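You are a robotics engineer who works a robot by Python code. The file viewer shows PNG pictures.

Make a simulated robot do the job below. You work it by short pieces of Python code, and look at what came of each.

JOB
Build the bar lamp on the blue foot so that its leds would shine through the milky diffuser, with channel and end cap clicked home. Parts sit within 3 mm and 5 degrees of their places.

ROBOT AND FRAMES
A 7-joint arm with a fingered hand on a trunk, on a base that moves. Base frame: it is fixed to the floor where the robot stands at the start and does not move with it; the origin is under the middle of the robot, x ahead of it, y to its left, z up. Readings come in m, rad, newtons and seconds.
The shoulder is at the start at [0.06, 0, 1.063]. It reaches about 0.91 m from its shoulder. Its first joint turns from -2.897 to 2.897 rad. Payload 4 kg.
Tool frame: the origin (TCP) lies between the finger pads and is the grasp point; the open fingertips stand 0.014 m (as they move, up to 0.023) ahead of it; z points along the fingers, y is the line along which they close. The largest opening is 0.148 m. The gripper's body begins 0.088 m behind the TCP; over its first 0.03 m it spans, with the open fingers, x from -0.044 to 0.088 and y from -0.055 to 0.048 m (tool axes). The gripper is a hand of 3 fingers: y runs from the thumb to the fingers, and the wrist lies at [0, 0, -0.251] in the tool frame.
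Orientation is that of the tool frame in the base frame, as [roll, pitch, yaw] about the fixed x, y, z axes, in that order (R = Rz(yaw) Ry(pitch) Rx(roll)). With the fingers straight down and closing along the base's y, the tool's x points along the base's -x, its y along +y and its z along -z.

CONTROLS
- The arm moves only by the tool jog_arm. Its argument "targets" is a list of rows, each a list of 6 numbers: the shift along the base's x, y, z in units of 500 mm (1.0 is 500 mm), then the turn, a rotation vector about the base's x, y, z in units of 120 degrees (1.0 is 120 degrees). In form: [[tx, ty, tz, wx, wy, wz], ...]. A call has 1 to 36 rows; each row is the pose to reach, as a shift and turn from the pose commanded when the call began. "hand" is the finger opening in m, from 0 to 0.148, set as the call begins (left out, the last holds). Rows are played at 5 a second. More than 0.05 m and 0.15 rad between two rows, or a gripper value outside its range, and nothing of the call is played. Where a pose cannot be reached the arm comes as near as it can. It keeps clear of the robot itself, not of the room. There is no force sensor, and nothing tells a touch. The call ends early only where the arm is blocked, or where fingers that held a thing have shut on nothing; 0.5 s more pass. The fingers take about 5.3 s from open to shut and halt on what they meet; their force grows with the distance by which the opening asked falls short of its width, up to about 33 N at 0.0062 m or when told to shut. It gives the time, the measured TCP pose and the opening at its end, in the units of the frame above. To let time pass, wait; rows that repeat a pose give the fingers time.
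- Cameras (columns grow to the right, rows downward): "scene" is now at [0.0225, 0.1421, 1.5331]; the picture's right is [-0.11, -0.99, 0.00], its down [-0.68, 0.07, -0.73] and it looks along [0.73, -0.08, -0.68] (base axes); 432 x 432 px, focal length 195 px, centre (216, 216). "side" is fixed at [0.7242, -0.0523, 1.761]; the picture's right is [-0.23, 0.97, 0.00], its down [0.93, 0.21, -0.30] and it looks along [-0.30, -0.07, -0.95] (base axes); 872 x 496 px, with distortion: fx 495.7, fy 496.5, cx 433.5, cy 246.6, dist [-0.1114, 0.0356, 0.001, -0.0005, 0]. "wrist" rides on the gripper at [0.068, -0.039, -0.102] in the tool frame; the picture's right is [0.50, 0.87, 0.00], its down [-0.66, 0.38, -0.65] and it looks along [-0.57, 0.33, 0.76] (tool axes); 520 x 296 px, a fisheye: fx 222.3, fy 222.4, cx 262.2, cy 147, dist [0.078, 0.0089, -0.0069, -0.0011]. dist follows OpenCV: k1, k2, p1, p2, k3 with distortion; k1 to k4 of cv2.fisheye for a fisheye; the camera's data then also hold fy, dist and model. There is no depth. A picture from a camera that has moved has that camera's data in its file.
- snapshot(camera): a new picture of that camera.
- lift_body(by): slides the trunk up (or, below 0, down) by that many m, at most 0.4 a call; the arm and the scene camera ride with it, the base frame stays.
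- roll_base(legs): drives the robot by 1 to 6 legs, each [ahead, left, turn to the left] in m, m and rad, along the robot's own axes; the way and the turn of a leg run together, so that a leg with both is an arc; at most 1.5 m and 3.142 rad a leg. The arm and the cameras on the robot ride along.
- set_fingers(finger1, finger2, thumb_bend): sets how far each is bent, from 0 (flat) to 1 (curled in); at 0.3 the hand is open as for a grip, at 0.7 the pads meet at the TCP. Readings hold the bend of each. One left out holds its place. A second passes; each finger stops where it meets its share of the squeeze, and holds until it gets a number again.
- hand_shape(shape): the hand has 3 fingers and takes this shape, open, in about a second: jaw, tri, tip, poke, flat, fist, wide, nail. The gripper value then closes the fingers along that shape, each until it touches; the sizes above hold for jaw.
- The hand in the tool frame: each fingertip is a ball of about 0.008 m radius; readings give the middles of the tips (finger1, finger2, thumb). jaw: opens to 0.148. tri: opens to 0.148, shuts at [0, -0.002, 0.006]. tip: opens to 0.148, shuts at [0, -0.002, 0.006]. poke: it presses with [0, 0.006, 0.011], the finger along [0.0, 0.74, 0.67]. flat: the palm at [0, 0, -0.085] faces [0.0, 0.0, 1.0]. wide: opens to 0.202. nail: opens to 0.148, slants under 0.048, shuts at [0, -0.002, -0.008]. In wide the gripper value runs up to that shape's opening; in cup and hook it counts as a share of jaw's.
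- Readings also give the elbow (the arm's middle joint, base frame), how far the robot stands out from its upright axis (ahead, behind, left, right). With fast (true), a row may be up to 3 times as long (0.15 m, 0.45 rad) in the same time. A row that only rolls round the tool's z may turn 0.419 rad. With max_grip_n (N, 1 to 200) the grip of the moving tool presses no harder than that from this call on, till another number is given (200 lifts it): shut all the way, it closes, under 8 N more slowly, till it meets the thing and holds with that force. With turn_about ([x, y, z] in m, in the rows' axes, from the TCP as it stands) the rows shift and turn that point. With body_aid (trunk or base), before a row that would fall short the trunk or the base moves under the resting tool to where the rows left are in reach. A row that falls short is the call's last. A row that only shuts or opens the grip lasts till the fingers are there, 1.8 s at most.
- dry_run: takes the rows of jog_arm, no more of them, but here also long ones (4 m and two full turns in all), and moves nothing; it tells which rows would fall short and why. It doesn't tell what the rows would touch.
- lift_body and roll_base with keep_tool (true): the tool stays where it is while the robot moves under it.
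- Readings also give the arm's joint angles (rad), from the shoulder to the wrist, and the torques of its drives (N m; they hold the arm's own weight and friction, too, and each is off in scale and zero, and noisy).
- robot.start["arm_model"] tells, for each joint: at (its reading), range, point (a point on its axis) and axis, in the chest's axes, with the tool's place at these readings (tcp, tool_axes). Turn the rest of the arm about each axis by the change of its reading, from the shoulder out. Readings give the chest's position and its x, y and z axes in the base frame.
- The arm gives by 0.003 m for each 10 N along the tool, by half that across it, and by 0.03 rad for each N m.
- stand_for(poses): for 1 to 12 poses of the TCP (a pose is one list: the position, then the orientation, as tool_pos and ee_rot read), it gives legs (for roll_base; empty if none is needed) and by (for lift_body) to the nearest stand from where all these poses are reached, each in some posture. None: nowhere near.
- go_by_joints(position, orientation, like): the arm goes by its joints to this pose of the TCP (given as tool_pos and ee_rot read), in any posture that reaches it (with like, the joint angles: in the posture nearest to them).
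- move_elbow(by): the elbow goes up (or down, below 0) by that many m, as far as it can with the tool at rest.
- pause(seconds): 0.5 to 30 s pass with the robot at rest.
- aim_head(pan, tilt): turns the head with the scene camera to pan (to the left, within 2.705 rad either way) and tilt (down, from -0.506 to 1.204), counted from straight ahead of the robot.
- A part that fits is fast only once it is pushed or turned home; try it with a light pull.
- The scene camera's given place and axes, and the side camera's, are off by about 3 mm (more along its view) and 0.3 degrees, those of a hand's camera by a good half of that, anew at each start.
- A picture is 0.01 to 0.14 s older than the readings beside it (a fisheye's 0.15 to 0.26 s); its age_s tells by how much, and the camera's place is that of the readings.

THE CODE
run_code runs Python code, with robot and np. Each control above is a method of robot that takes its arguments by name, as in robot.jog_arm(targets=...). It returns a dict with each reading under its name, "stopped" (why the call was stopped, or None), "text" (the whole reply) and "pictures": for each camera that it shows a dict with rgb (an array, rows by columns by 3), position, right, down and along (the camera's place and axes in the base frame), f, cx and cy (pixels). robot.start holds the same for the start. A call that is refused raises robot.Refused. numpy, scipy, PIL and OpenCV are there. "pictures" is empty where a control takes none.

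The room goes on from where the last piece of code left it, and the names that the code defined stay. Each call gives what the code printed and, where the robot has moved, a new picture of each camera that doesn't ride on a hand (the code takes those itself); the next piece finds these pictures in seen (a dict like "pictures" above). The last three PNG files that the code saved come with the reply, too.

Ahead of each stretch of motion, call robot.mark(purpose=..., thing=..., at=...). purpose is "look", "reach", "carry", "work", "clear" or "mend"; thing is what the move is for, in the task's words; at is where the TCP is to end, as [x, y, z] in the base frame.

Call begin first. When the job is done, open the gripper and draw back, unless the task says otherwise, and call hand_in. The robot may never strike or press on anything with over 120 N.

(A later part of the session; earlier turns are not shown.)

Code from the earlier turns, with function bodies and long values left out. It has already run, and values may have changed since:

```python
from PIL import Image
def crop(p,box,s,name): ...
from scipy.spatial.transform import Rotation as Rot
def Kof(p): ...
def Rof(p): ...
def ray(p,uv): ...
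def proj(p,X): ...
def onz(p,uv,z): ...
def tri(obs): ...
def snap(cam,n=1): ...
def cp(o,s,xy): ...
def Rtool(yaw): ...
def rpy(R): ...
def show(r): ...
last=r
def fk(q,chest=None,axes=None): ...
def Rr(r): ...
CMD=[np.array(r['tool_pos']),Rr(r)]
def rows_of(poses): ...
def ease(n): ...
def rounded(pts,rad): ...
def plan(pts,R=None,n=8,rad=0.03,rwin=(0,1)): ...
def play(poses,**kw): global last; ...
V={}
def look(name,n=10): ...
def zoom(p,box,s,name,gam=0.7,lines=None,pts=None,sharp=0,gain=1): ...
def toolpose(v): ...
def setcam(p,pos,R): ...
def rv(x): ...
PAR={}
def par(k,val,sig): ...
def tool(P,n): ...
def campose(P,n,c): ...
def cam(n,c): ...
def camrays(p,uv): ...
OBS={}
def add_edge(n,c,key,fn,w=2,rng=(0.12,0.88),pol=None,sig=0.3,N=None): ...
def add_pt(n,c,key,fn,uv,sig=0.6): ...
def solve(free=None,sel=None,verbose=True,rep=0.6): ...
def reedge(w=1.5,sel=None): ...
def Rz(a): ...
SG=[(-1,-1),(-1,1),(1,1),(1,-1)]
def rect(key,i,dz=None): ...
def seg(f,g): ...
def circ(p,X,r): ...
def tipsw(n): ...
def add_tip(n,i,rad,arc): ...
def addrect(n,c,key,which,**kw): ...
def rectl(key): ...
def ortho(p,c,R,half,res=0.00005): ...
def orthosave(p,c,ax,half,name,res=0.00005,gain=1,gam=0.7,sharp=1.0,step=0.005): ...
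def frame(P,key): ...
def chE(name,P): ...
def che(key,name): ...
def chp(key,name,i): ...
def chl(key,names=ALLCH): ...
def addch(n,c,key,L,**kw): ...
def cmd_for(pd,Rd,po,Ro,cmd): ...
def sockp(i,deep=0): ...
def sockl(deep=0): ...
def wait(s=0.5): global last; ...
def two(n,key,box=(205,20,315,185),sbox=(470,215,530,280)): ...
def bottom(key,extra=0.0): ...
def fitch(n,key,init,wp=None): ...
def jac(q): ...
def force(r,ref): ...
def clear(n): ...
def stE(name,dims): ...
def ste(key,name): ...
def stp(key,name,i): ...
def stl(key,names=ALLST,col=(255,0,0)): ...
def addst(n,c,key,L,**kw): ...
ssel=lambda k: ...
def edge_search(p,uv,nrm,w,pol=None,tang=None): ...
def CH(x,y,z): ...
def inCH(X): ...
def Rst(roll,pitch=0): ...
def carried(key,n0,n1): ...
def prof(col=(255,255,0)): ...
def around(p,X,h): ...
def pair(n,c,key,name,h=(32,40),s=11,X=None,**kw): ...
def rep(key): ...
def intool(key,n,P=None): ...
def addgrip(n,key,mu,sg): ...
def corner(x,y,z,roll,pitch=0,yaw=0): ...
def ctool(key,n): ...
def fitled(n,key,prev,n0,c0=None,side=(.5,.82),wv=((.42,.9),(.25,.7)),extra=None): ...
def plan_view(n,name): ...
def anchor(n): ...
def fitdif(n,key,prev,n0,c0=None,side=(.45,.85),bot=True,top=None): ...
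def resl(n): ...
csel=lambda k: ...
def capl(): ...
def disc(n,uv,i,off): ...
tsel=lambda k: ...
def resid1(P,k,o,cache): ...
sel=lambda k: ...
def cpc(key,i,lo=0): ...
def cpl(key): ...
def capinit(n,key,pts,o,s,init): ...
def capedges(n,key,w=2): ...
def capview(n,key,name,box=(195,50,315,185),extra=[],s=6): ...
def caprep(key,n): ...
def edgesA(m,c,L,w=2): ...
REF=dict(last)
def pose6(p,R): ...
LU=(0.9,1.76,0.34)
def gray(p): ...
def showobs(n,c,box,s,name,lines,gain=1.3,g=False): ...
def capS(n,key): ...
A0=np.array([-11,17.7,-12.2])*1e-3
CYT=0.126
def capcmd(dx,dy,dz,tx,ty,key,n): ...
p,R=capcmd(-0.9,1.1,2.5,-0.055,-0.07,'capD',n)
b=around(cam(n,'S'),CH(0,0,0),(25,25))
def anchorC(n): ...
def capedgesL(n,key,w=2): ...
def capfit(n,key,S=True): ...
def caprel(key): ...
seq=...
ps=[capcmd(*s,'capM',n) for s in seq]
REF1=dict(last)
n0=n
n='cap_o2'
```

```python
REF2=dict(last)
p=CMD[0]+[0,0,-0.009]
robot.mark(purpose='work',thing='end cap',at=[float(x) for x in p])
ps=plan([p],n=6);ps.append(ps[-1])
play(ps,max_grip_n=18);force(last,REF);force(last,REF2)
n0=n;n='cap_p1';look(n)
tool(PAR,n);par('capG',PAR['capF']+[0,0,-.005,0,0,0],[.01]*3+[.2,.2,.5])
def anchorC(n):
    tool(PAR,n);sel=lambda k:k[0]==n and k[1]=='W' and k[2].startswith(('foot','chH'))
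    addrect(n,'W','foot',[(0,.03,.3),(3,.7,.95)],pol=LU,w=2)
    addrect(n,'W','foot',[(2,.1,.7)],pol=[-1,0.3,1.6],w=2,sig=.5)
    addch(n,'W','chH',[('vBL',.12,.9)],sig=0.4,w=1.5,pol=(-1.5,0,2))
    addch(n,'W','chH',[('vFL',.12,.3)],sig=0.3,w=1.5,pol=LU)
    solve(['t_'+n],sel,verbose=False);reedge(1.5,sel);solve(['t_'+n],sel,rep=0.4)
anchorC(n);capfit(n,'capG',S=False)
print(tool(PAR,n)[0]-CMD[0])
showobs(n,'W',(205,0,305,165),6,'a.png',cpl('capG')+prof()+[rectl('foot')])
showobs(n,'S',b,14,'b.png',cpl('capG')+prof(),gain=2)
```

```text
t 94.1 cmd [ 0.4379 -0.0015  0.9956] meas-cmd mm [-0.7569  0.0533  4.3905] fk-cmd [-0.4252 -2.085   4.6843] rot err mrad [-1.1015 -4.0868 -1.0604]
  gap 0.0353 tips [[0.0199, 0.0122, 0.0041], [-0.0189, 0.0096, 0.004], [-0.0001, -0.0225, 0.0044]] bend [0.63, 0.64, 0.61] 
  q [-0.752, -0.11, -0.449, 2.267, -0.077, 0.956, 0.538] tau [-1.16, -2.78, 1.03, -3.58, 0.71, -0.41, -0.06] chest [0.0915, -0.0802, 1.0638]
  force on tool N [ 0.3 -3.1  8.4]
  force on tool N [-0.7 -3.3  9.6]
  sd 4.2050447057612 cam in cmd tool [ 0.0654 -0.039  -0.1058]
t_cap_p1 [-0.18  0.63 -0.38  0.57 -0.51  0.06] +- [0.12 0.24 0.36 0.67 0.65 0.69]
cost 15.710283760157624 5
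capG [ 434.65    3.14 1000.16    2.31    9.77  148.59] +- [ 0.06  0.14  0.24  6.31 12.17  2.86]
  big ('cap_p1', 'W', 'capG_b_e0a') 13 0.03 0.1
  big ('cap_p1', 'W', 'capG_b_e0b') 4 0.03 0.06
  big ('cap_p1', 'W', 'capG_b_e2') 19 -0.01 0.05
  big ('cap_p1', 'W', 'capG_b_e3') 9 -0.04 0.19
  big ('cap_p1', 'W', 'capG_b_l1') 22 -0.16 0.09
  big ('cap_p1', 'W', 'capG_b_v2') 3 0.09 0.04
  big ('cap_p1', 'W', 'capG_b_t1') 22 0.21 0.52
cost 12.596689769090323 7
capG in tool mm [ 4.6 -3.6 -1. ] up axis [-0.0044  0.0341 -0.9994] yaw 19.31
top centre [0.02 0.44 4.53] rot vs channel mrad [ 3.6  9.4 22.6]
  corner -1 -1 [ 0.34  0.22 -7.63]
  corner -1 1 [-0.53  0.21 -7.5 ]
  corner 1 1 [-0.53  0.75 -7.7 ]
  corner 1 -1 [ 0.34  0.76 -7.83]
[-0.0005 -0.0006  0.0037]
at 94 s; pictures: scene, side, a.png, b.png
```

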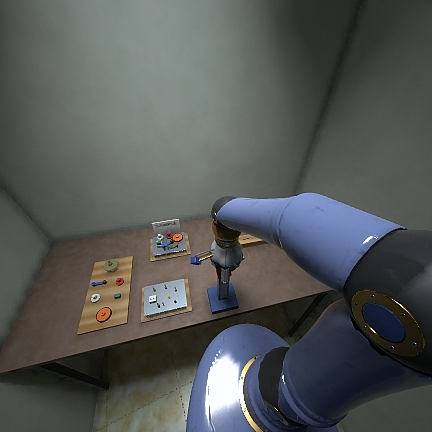

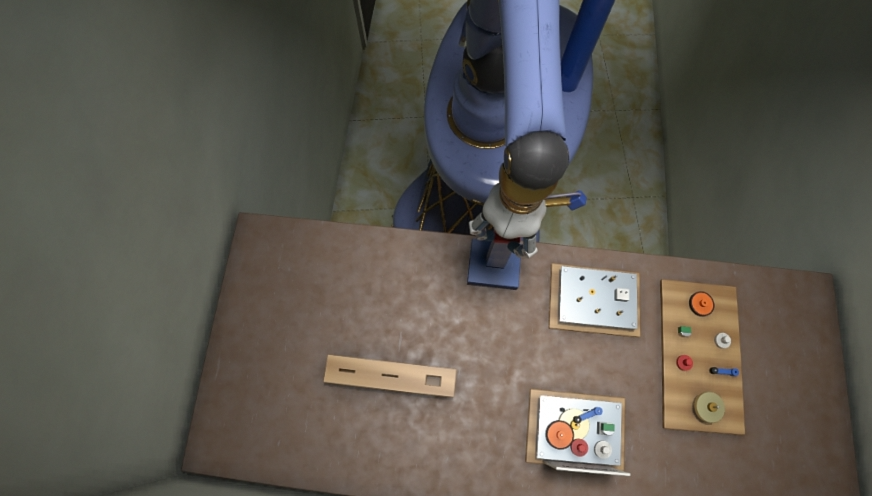

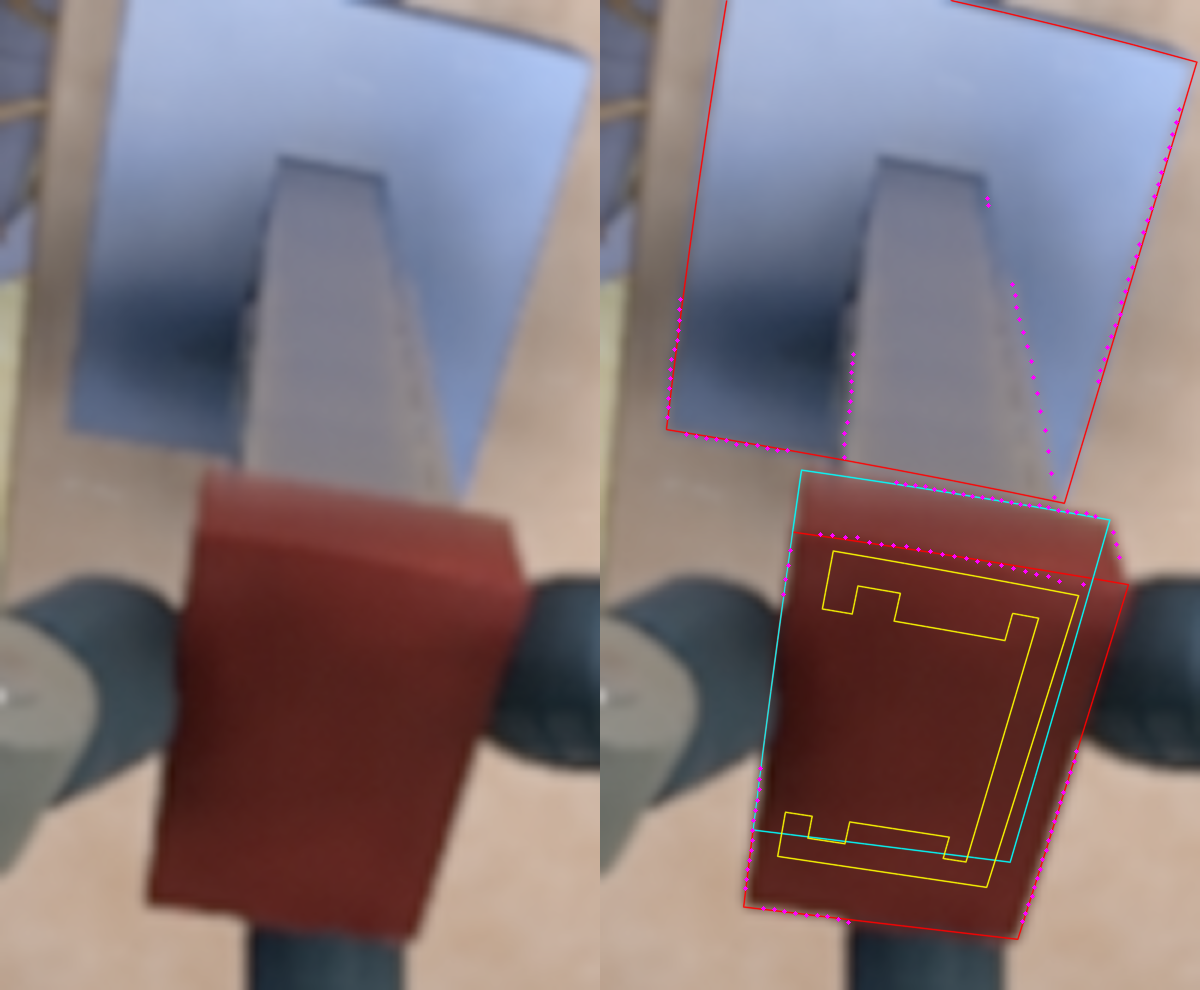

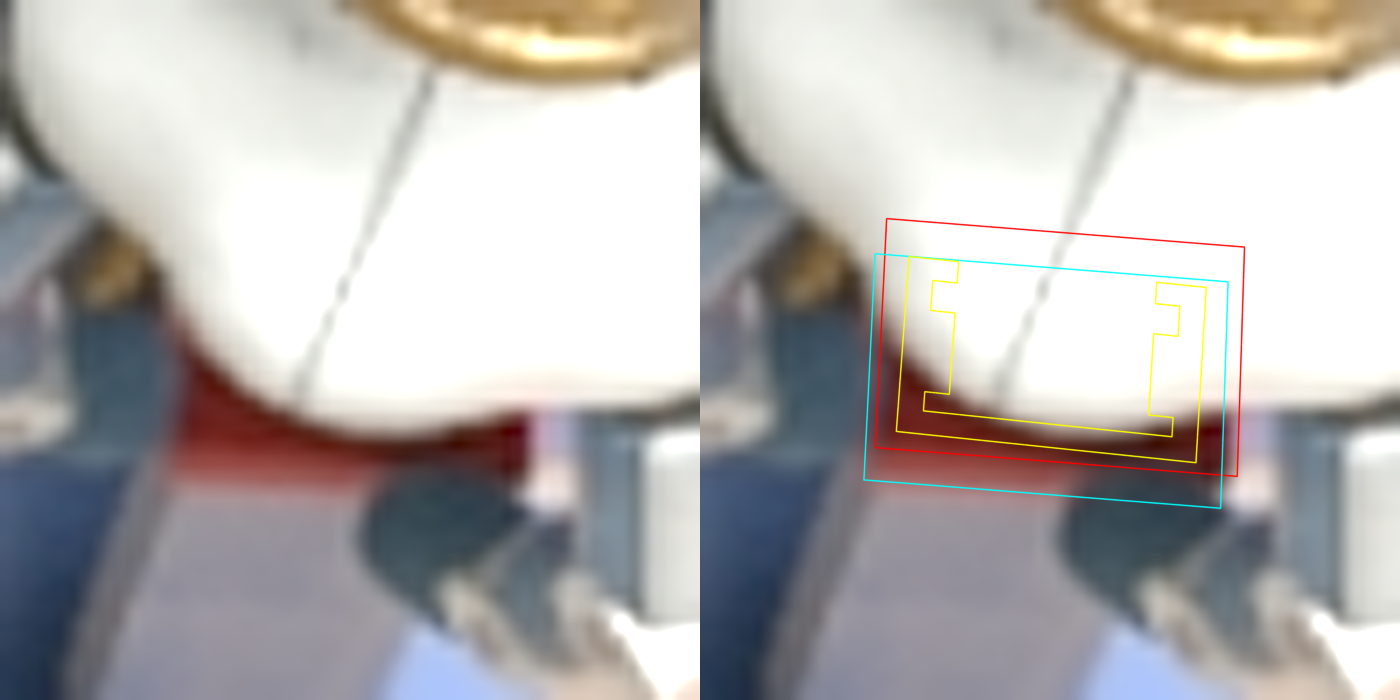

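```python
p=CMD[0]+[0,-0.0003,-0.0045]
robot.mark(purpose='work',thing='end cap',at=[float(x) for x in p])
ps=plan([p],n=3);ps.append(ps[-1])
play(ps,max_grip_n=24);force(last,REF);force(last,REF2)
n0=n;n='cap_p2';look(n)
tool(PAR,n);par('capH',PAR['capG'],[.01]*3+[.2,.2,.5])
anchorC(n);capfit(n,'capH',S=False)
print(tool(PAR,n)[0]-CMD[0])
showobs(n,'W',(205,0,305,165),6,'a.png',cpl('capH')+prof()+[rectl('foot')])
showobs(n,'S',b,14,'b.png',cpl('capH')+prof(),gain=2)
```

```text
t 95.1 cmd [ 0.4379 -0.0018  0.9911] meas-cmd mm [-2.3569 -0.6467  7.2905] fk-cmd [-1.7524 -1.0402  7.1379] rot err mrad [ 0.2574 -2.3091  0.9268]
  gap 0.036 tips [[0.0185, 0.0126, 0.004], [-0.0181, 0.0097, 0.0034], [-0.0001, -0.0217, 0.004]] bend [0.63, 0.64, 0.61] 
  q [-0.75, -0.105, -0.452, 2.269, -0.073, 0.949, 0.529] tau [-0.18, -0.11, 0.13, -1.83, 0.04, -1.02, -0.05] chest [0.0894, -0.079, 1.0634]
  force on tool N [-3.4 -0.8 18.6]
  force on tool N [-4.4 -1.  19.8]
  sd 4.570597391519342 cam in cmd tool [ 0.0655 -0.0422 -0.1084]
no edge cap_p2 W chH_vFL_0.12
t_cap_p2 [ 1.65  0.72 -0.31  0.5  -1.02  0.05] +- [0.18 0.23 0.36 0.67 0.67 0.7 ]
  big ('cap_p2', 'W', 'foot_e0_0.03') 13 -0.53 0.17
  big ('cap_p2', 'W', 'foot_e2_0.10') 22 0.57 0.09
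cost 36.701762290506245 4
capH [434.41   3.24 999.66  11.23  22.96 151.68] +- [ 0.06  0.14  0.24  5.9  11.47  2.85]
  big ('cap_p2', 'W', 'capH_b_e0a') 13 -0.0 0.11
  big ('cap_p2', 'W', 'capH_b_e0b') 4 0.05 0.16
  big ('cap_p2', 'W', 'capH_b_e2') 19 -0.03 0.06
  big ('cap_p2', 'W', 'capH_b_e3') 9 -0.02 0.13
  big ('cap_p2', 'W', 'capH_b_l1') 22 -0.13 0.1
  big ('cap_p2', 'W', 'capH_b_v2') 3 0.09 0.04
  big ('cap_p2', 'W', 'capH_b_t1') 20 0.18 0.47
cost 11.179198020964016 7
capH in tool mm [ 4.88 -3.28 -2.23] up axis [-0.0096  0.0482 -0.9988] yaw 19.44
top centre [-0.21  0.57  4.04] rot vs channel mrad [14.3 21.2 25.7]
  corner -1 -1 [ 0.03  0.44 -8.18]
  corner -1 1 [-0.95  0.43 -7.67]
  corner 1 1 [-0.96  1.04 -8.13]
  corner 1 -1 [ 0.01  1.06 -8.64]
[-0.0011 -0.0004  0.0064]
at 95 s; pictures: scene, side, a.png, b.png
```

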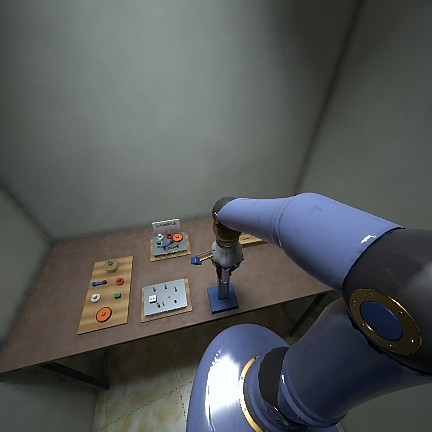

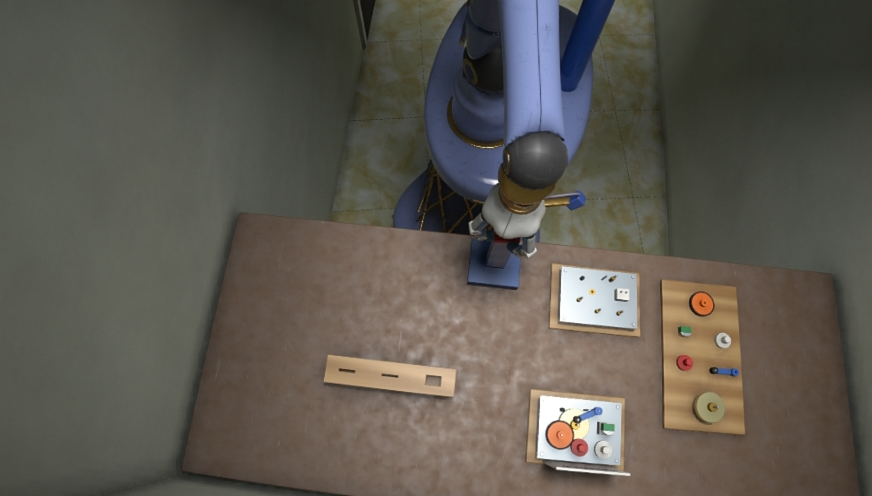

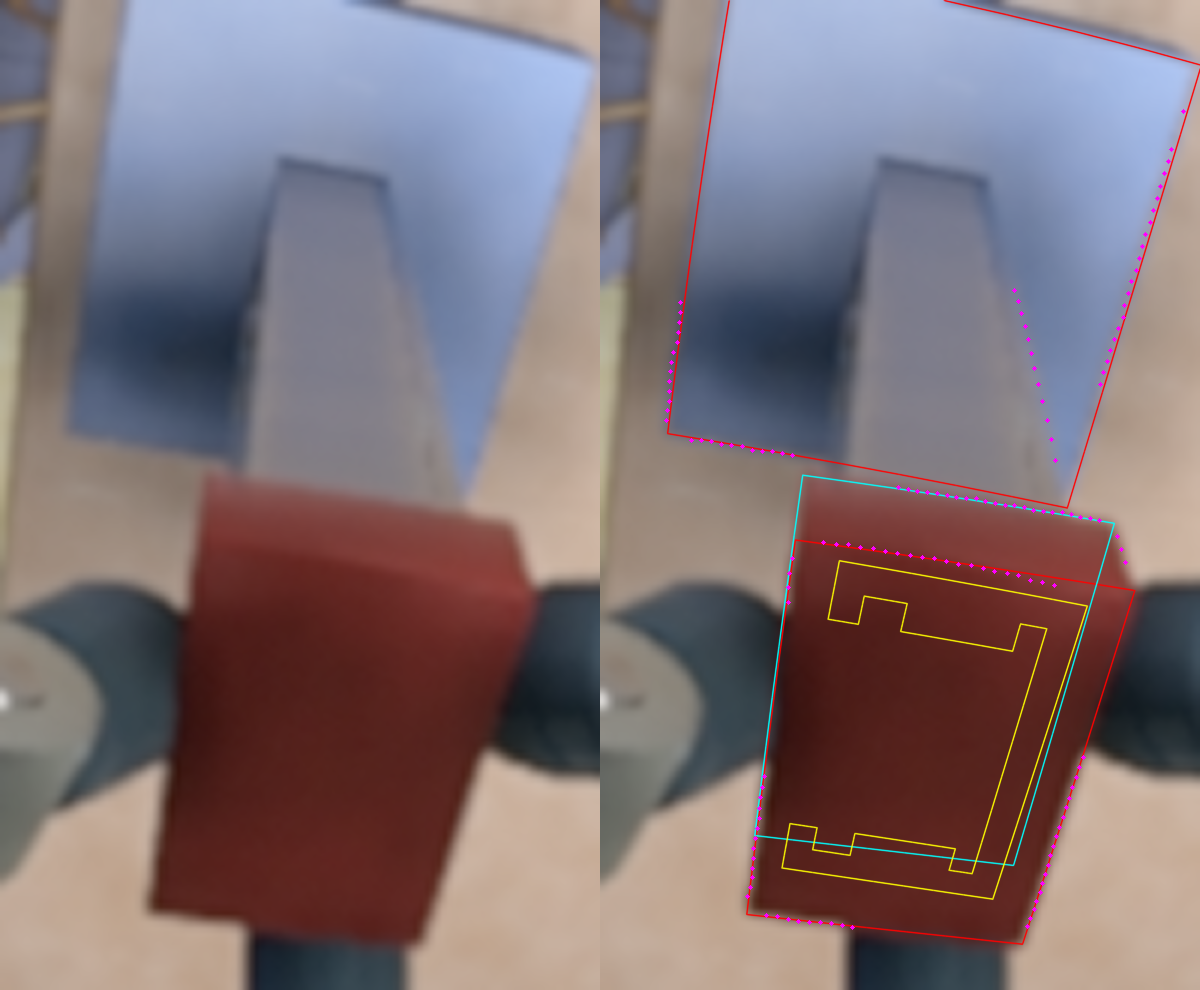

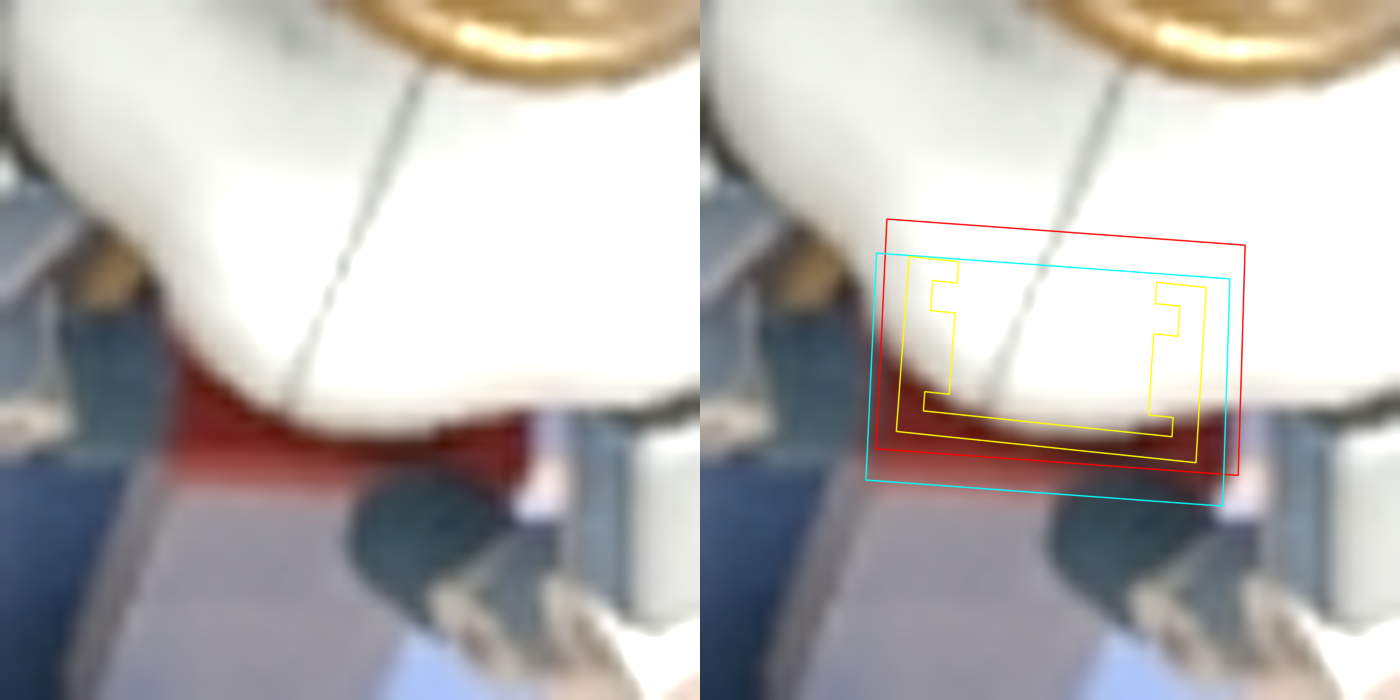

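```python
p=CMD[0]+[0,0,0.0093]
robot.mark(purpose='work',thing='end cap',at=[float(x) for x in p])
ps=plan([p],n=4);ps.append(ps[-1])
play(ps);force(last,REF);force(last,REF2)
n0=n;n='cap_pull';look(n)
tool(PAR,n);par('capI',PAR['capH'],[.01]*3+[.2,.2,.5])
anchorC(n);capfit(n,'capI',S=False)
print(tool(PAR,n)[0]-CMD[0])
showobs(n,'W',(205,0,305,165),6,'a.png',cpl('capI')+prof()+[rectl('foot')])
showobs(n,'S',b,14,'b.png',cpl('capI')+prof(),gain=2)
```

```text
t 96.1 cmd [ 0.4379 -0.0018  1.0004] meas-cmd mm [-2.3569  0.1533 -2.3095] fk-cmd [-1.2522 -0.7954 -0.2962] rot err mrad [ 0.8162  0.638  -0.0892]
  gap 0.0355 tips [[0.0164, 0.0138, 0.0038], [-0.0183, 0.0115, 0.0041], [-0.0001, -0.0217, 0.004]] bend [0.63, 0.64, 0.61] 
  q [-0.749, -0.112, -0.447, 2.265, -0.077, 0.963, 0.538] tau [-1.11, -6.04, 1.42, -7.42, 0.56, -0.57, 0.01] chest [0.0914, -0.0786, 1.0627]
  force on tool N [-0.2 -3.  -4.1]
  force on tool N [-1.2 -3.1 -2.9]
  sd 2.8433381077764364 cam in cmd tool [ 0.0654 -0.0405 -0.1021]
t_cap_pull [ 0.58  0.61 -0.32  0.45 -0.48 -0.  ] +- [0.12 0.24 0.36 0.67 0.64 0.69]
  big ('cap_pull', 'W', 'chH_vBL_0.12') 20 -0.03 0.51
cost 14.871207335723348 5
capI [ 434.39    3.39 1000.14    9.35   19.51  149.71] +- [ 0.06  0.14  0.24  6.18 11.8   2.85]
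  big ('cap_pull', 'W', 'capI_b_e0a') 13 0.02 0.12
  big ('cap_pull', 'W', 'capI_b_e0b') 4 0.02 0.09
  big ('cap_pull', 'W', 'capI_b_e2') 19 -0.06 0.26
  big ('cap_pull', 'W', 'capI_b_e3') 9 -0.03 0.18
  big ('cap_pull', 'W', 'capI_b_l1') 22 -0.14 0.08
  big ('cap_pull', 'W', 'capI_b_v2') 3 0.11 0.06
  big ('cap_pull', 'W', 'capI_b_t1') 21 0.16 0.46
cost 14.713190481613577 7
capI in tool mm [ 5.12 -2.94 -1.38] up axis [-0.0097  0.0412 -0.9991] yaw 19.42
top centre [-0.21  0.72  4.52] rot vs channel mrad [11.9 18.  23.7]
  corner -1 -1 [ 0.03  0.59 -7.7 ]
  corner -1 1 [-0.88  0.58 -7.27]
  corner 1 1 [-0.89  1.14 -7.66]
  corner 1 -1 [ 0.02  1.16 -8.09]
[-0.0015 -0.0004 -0.0016]
at 96 s; pictures: scene, side, a.png, b.png
```

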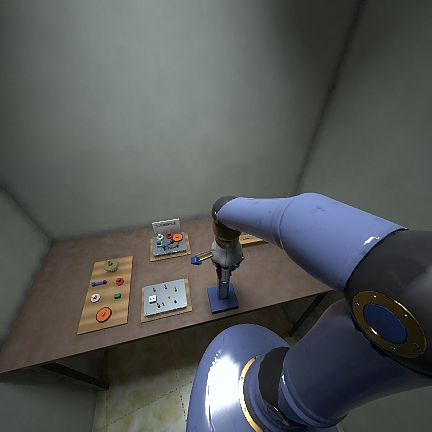

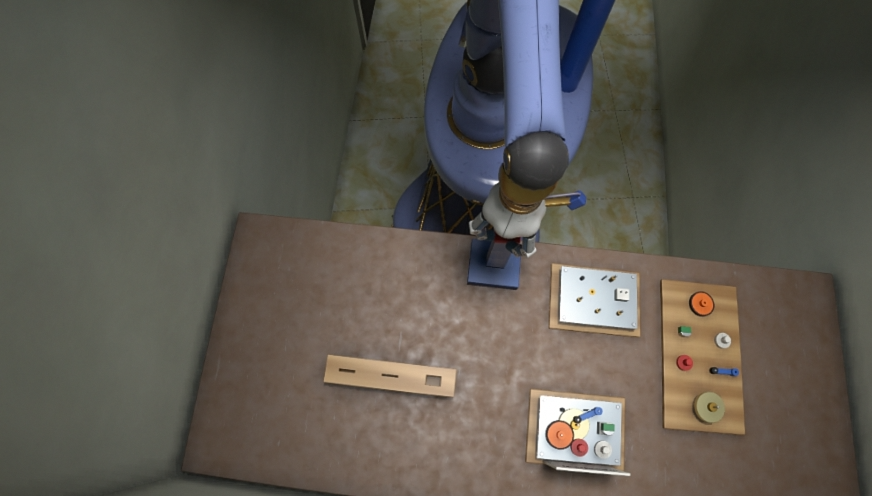

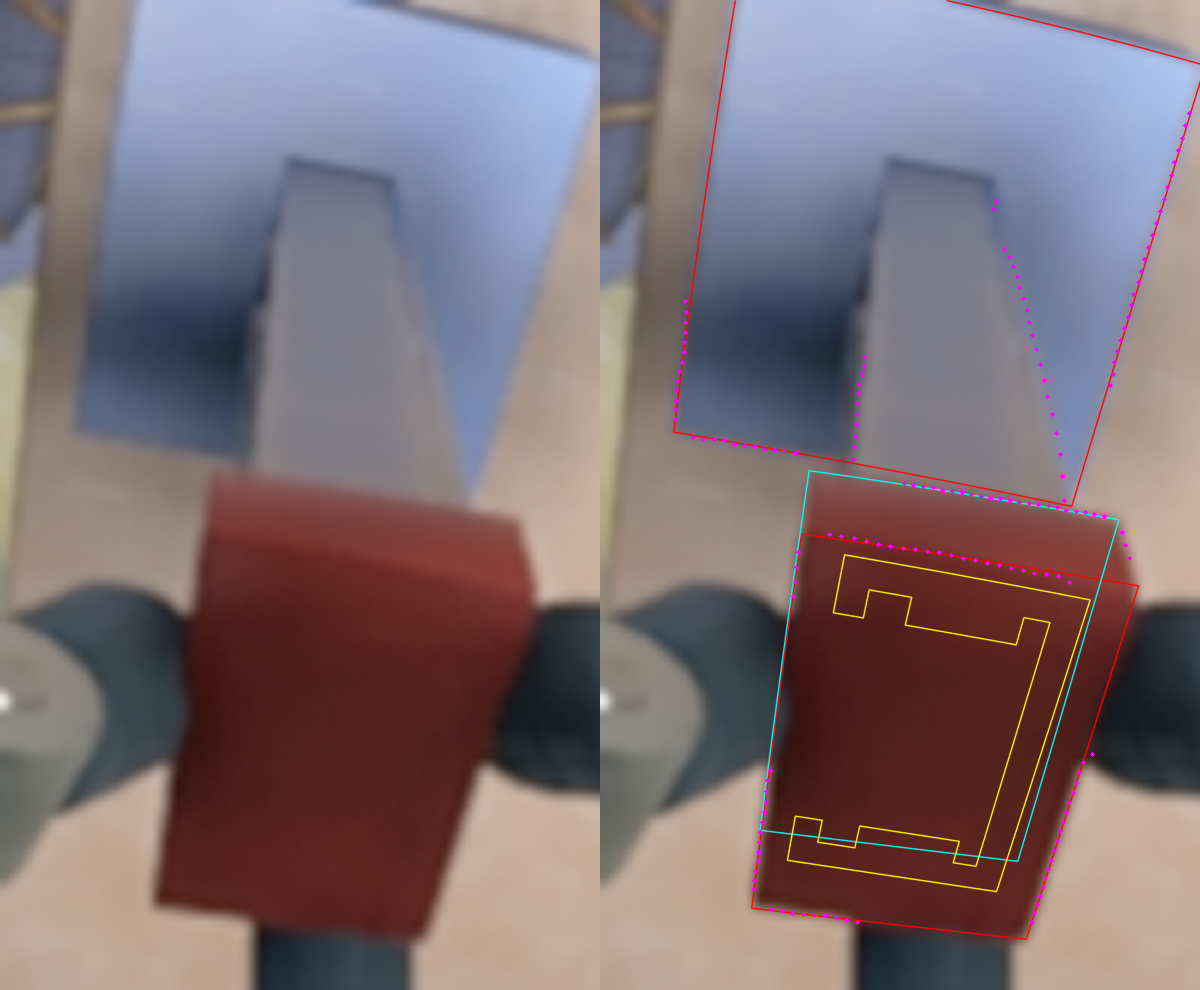

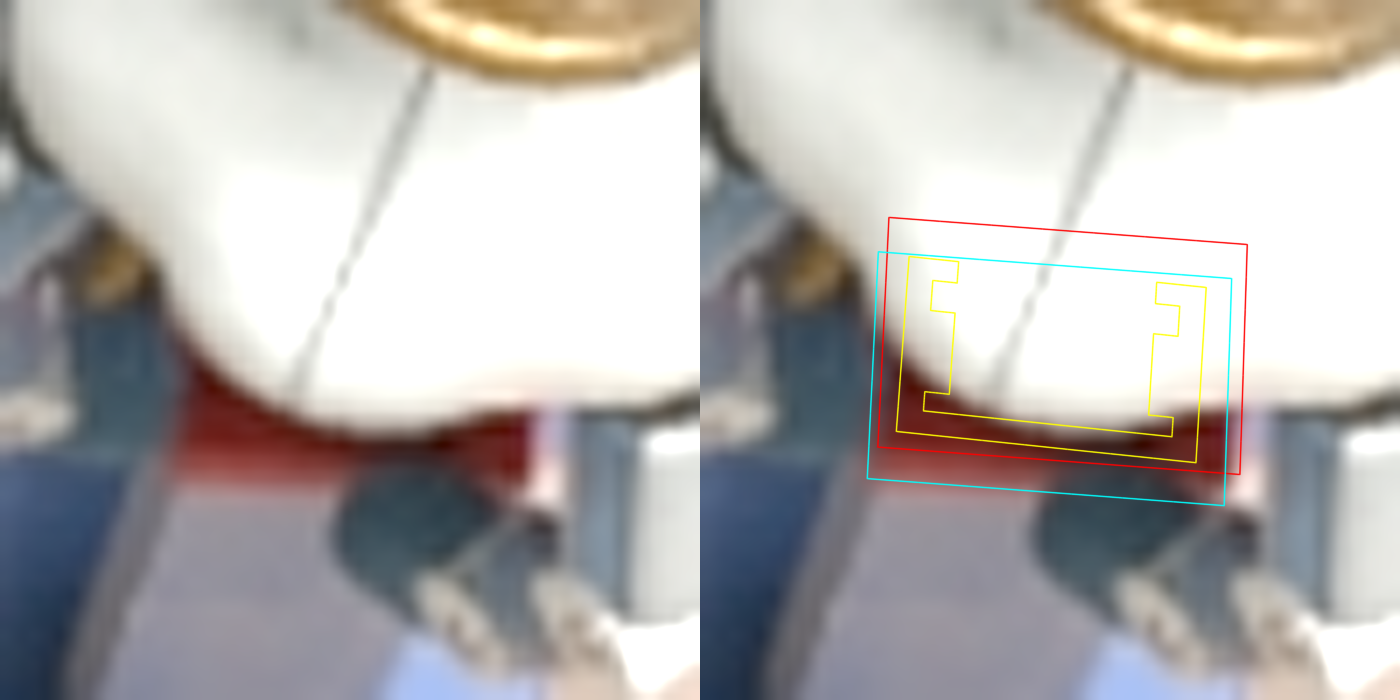

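```python
p=CMD[0]+[-0.0006,0,0.0015]
robot.mark(purpose='work',thing='end cap',at=[float(x) for x in p])
ps=plan([p],n=3);ps.append(ps[-1])
play(ps,max_grip_n=10);force(last,REF);force(last,REF2)
n0=n;n='cap_pull2';look(n)
tool(PAR,n);par('capJ',PAR['capI'],[.01]*3+[.2,.2,.5])
anchorC(n);capfit(n,'capJ',S=False)
print(tool(PAR,n)[0]-CMD[0])
showobs(n,'W',(205,0,305,165),6,'a.png',cpl('capJ')+prof()+[rectl('foot')])
for m in ('cap_o2','cap_p1','cap_p2','cap_pull','cap_pull2'):
    out=[]
    for lo,pol in ((0,(2,4,1)),(1,LU)):
        k=(m,'S','tmp');add_edge(*k,seg(cpc('capI',2,lo),cpc('capI',3,lo)),w=1.5,pol=pol,rng=(.62,.92),N=10)
        if k in OBS: out.append(resid1(PAR,k,OBS[k],{}).mean().round(2));OBS.pop(k)
    r=V[m]['r'];print(m,out,'fk z',fk(r['joint angles'],[0.091,-0.08,1.0635],r['chest axes'])[0][2].round(4))
```

```text
t 97.4 cmd [ 0.4373 -0.0018  1.0019] meas-cmd mm [-1.6569 -1.2467 -0.5095] fk-cmd [-1.0867 -0.275  -1.188 ] rot err mrad [ 0.4429 -1.3268 -0.0785]
  gap 0.0344 tips [[0.0182, 0.0127, 0.0052], [-0.0194, 0.0101, 0.0049], [0.0001, -0.0232, 0.0048]] bend [0.63, 0.63, 0.61] 
  q [-0.749, -0.112, -0.445, 2.264, -0.077, 0.965, 0.538] tau [-1.01, -6.46, 1.2, -7.24, 0.51, -0.34, 0.0] chest [0.0912, -0.0786, 1.063]
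  force on tool N [ 0.7 -2.3 -5.2]
  force on tool N [-0.4 -2.5 -4. ]
  sd 3.8877584429479013 cam in cmd tool [ 0.0666 -0.0392 -0.1011]
t_cap_pull2 [ 0.49  0.82 -0.43  0.58 -0.41 -0.03] +- [0.12 0.24 0.36 0.67 0.64 0.69]
  big ('cap_pull2', 'W', 'chH_vBL_0.12') 18 0.0 0.55
cost 18.3138958652018 5
capJ [ 434.56    3.1  1000.4    11.62   21.54  149.43] +- [ 0.06  0.14  0.25  6.45 12.11  2.9 ]
  big ('cap_pull2', 'W', 'capJ_b_e0a') 13 0.01 0.12
  big ('cap_pull2', 'W', 'capJ_b_e0b') 4 0.02 0.14
  big ('cap_pull2', 'W', 'capJ_b_e2') 19 -0.03 0.08
  big ('cap_pull2', 'W', 'capJ_b_e3') 9 -0.02 0.12
  big ('cap_pull2', 'W', 'capJ_b_l1') 22 -0.13 0.09
  big ('cap_pull2', 'W', 'capJ_b_v2') 3 0.1 0.04
  big ('cap_pull2', 'W', 'capJ_b_t1') 23 0.2 0.56
cost 12.845068753042973 7
capJ in tool mm [ 4.82 -3.24  0.15] up axis [-0.0118  0.0434 -0.999 ] yaw 19.35
top centre [-0.08  0.41  4.78] rot vs channel mrad [14.5 19.7 23.4]
  corner -1 -1 [ 0.13  0.31 -7.46]
  corner -1 1 [-0.76  0.29 -6.94]
  corner 1 1 [-0.77  0.85 -7.37]
  corner 1 -1 [ 0.12  0.87 -7.89]
[-0.0004 -0.0005 -0.0013]
no edge cap_o2 S tmp
cap_o2 [np.float64(0.62)] fk z 1.0052
cap_p1 [np.float64(-0.26), np.float64(-0.04)] fk z 1.0
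cap_p2 [np.float64(-0.17), np.float64(-0.09)] fk z 0.9983
no edge cap_pull S tmp
cap_pull [np.float64(-0.04)] fk z 1.0009
no edge cap_pull2 S tmp
cap_pull2 [np.float64(-0.07)] fk z 1.0012
at 97 s; pictures: scene, side, a.png
```

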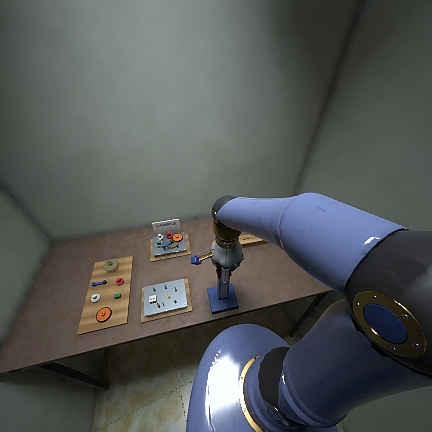

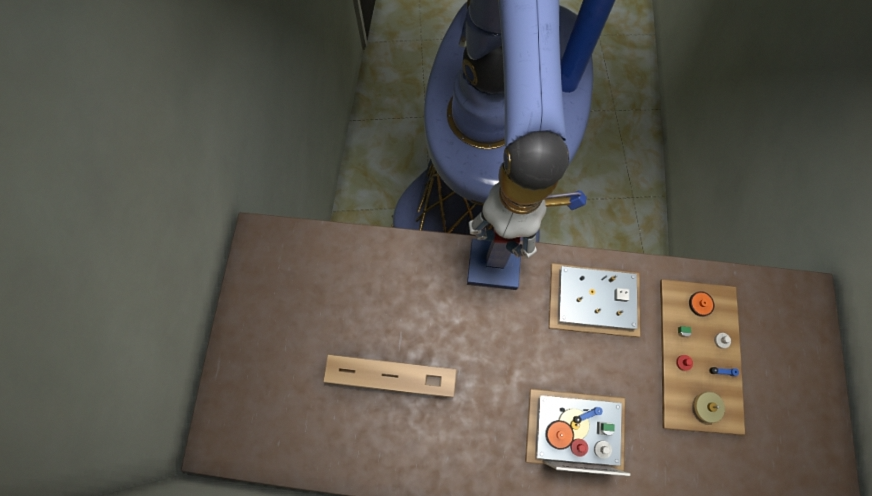

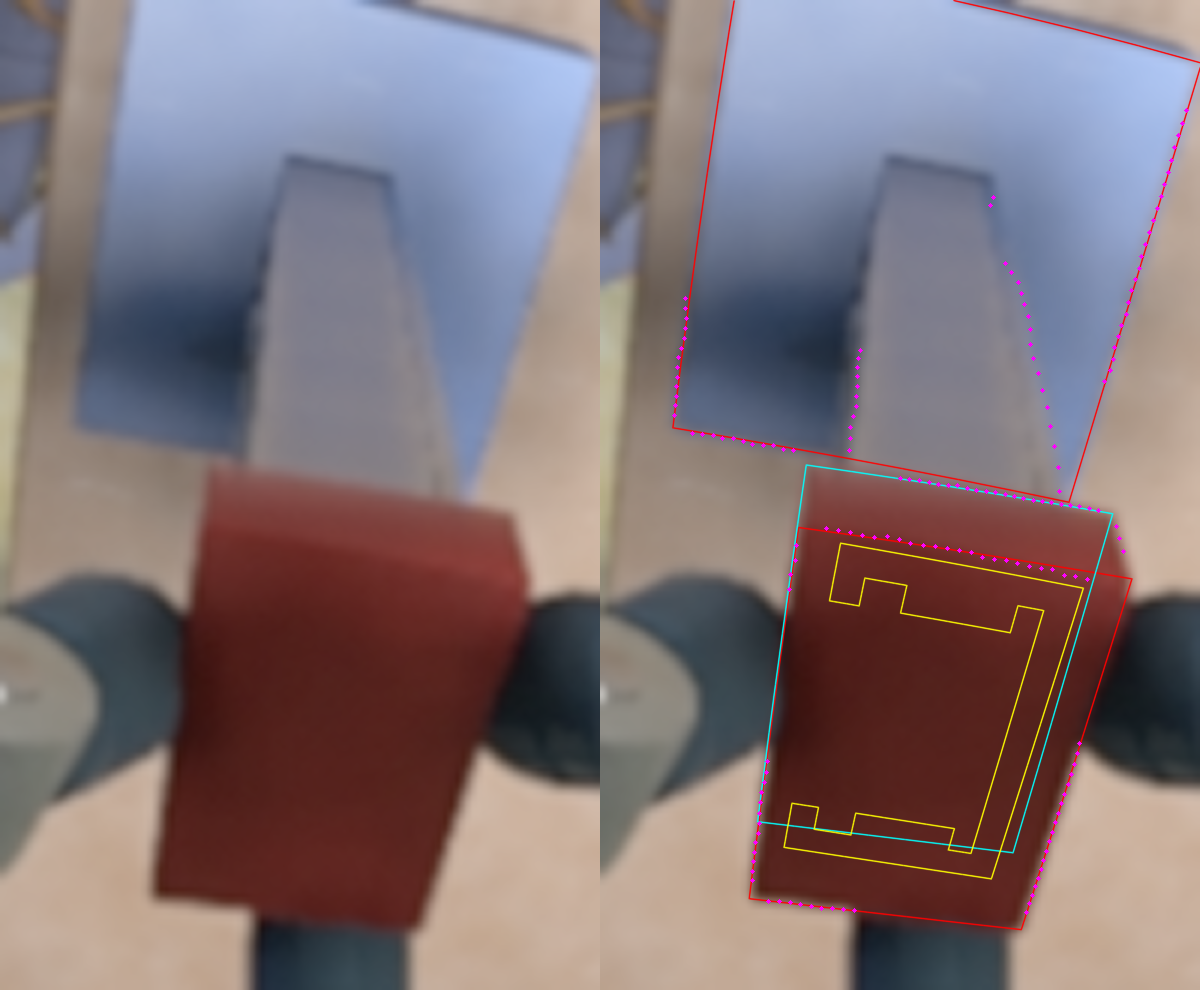

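```python
for m,key in (('cap_o2','capF'),('cap_p1','capG'),('cap_p2','capH'),('cap_pull','capI'),('cap_pull2','capJ')):
    add_edge(m,'W',key+'_b_t1',seg(cpc(key,1,0),cpc(key,2,0)),w=1.5,pol=(2,4,1),rng=(.06,.35),sig=.3)
    for fixed in (0,1):
        v=PAR[key].copy()
        if fixed: v[3:5]=0
        par(key,v,[.01]*3+([.001,.001] if fixed else [.2,.2])+[.5])
        sel=lambda k:k[0]==m and k[1]=='W' and k[2].startswith(key)
        solve([key],sel,verbose=False);p_,R_=frame(PAR,key)
        c=sum(((resid1(PAR,k,o,{})/o['sig'])**2).sum() for k,o in OBS.items() if sel(k))
        print(m,fixed,inCH(p_).round(2),(Rot.from_matrix(Rz(CYT).T@R_).as_rotvec()*1e3).round(1),'cost',round(c,1),'in tool z',(intool(key,m)[0][2]*1e3).round(2))
print(PAR['foot'],PAR['sock'])
ims=[]
for m in ('cap_o2','cap_p1','cap_p2','cap_pull','cap_pull2'):
    bb=np.array(b);zoom(gray(cam(m,'S')),(bb[0]+5,bb[1]+25,bb[2]-5,bb[1]+42),12,'b.png',gain=2.5,lines=cpl('capJ')[1:]);ims.append(np.array(Image.open('b.png')))
    zoom(cam(m,'S'),(bb[0]+5,bb[1]+25,bb[2]-5,bb[1]+42),12,'b.png',gain=2.2);ims[-1]=np.hstack([ims[-1],np.array(Image.open('b.png'))])
Image.fromarray(np.vstack(ims)).save('b.png')
for m in ('dif_free','led_free'): force(V[m]['r'],REF)
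```

```text
cap_o2 0 [-0.3  -0.07  7.74] [ 1.7  6.8 13.6] cost 5.0 in tool z 0.93
cap_o2 1 [-0.3  -0.11  7.69] [ 0.   0.1 14.1] cost 5.4 in tool z 0.99
cap_p1 0 [0.03 0.45 4.4 ] [-4.2  9.6 23. ] cost 5.8 in tool z -0.87
cap_p1 1 [0.   0.45 4.47] [-0.2  0.1 23.8] cost 7.8 in tool z -0.94
cap_p2 0 [-0.2   0.58  3.95] [ 9.2 21.8 26. ] cost 5.6 in tool z -2.14
cap_p2 1 [-0.21  0.4   3.7 ] [ 0.1  0.1 27.2] cost 11.0 in tool z -1.89
cap_pull 0 [-0.2   0.72  4.37] [ 3.8 16.6 24. ] cost 12.3 in tool z -1.23
cap_pull 1 [-0.22  0.62  4.25] [ 0.   0.1 25. ] cost 14.7 in tool z -1.11
cap_pull2 0 [-0.07  0.41  4.61] [ 4.9 18.1 23.7] cost 6.3 in tool z 0.32
cap_pull2 1 [-0.08  0.29  4.46] [ 0.   0.1 25. ] cost 9.2 in tool z 0.47
[0.4347 0.0029 0.824  0.1177 0.0898 0.0991] [-0.0001 -0.0004  0.0172  0.017   0.028   0.0192  0.0002]
  force on tool N [ 1.   0.2 -2.4]
  force on tool N [ 1.4  0.5 -3.6]
at 97 s; pictures: b.png
```

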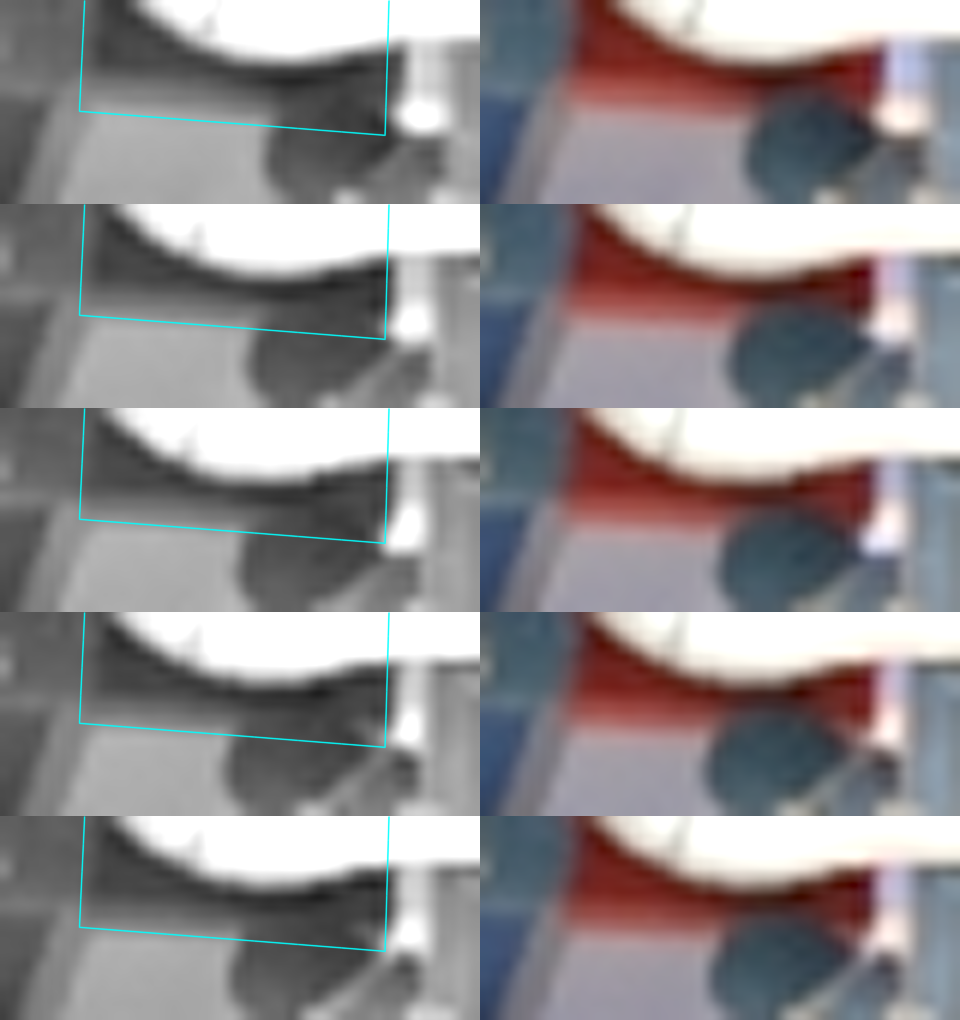

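```python
p=CMD[0]+[0,-0.0007,0.0018]
robot.mark(purpose='work',thing='end cap',at=[float(x) for x in p])
REF3=dict(last)
ps=plan([p],n=2);ps.append(ps[-1])
play(ps);force(last,REF);force(last,REF3)
n0=n;n='cap_pull3';look(n)
tool(PAR,n);par('capK',PAR['capJ'],[.01]*3+[.2,.2,.5])
anchorC(n);capfit(n,'capK',S=False)
print(tool(PAR,n)[0]-CMD[0])
showobs(n,'W',(205,0,305,165),6,'a.png',cpl('capK')+prof()+[rectl('foot')])
for m in ('cap_pull2',n):
    k=(m,'S','tmp');add_edge(*k,seg(cpc('capI',2,1),cpc('capI',3,1)),w=1.5,pol=LU,rng=(.62,.92),N=10)
    print(m,resid1(PAR,k,OBS[k],{}).mean().round(2));OBS.pop(k)
    r=V[m]['r'];print('fk z',fk(r['joint angles'],[0.091,-0.08,1.0635],r['chest axes'])[0][2].round(4))
```

```text
t 98.5 cmd [ 0.4373 -0.0025  1.0037] meas-cmd mm [-1.3569 -0.5467 -0.5095] fk-cmd [-0.4631  0.1898  0.7347] rot err mrad [ 0.6296 -0.3444 -0.0838]
  gap 0.0352 tips [[0.0196, 0.013, 0.0054], [-0.0194, 0.0101, 0.0049], [0.0001, -0.0232, 0.0048]] bend [0.62, 0.63, 0.61] 
  q [-0.749, -0.119, -0.445, 2.258, -0.08, 0.974, 0.538] tau [-0.49, -5.22, 0.67, -6.14, 0.16, -0.06, 0.01] chest [0.0911, -0.0784, 1.0631]
  force on tool N [ 0.9 -0.4 -2. ]
  force on tool N [0.2 1.9 3.2]
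  sd 4.993697287640431 cam in cmd tool [ 0.0664 -0.0397 -0.1023]
t_cap_pull3 [ 0.68  0.8  -0.27  0.53 -0.61 -0.  ] +- [0.12 0.24 0.36 0.67 0.64 0.69]
  big ('cap_pull3', 'W', 'chH_vBL_0.12') 23 -0.22 0.48
cost 18.192661407312006 5
capK [ 434.45    3.12 1003.16   -7.44   -6.17  149.49] +- [ 0.06  0.14  0.24  6.55 12.67  2.92]
  big ('cap_pull3', 'W', 'capK_b_e0a') 13 0.01 0.13
  big ('cap_pull3', 'W', 'capK_b_e0b') 4 0.02 0.12
  big ('cap_pull3', 'W', 'capK_b_e2') 20 -0.03 0.07
  big ('cap_pull3', 'W', 'capK_b_e3') 9 -0.01 0.09
  big ('cap_pull3', 'W', 'capK_b_l1') 22 -0.1 0.09
  big ('cap_pull3', 'W', 'capK_b_v2') 3 0.08 0.02
  big ('cap_pull3', 'W', 'capK_b_t1') 22 0.19 0.54
cost 11.533790835398984 7
capK in tool mm [ 5.2  -3.51 -0.04] up axis [ 0.0023  0.014  -0.9999] yaw 19.35
top centre [-0.19  0.44  7.54] rot vs channel mrad [-8.2 -5.1 23.5]
  corner -1 -1 [ 0.33  0.07 -4.57]
  corner -1 1 [-0.57  0.06 -4.86]
  corner 1 1 [-0.58  0.62 -4.75]
  corner 1 -1 [ 0.32  0.63 -4.46]
[-0.0003 -0.0002 -0.0005]
cap_pull2 0.02
fk z 1.0012
cap_pull3 0.84
fk z 1.0048
at 98 s; pictures: scene, side, a.png
```

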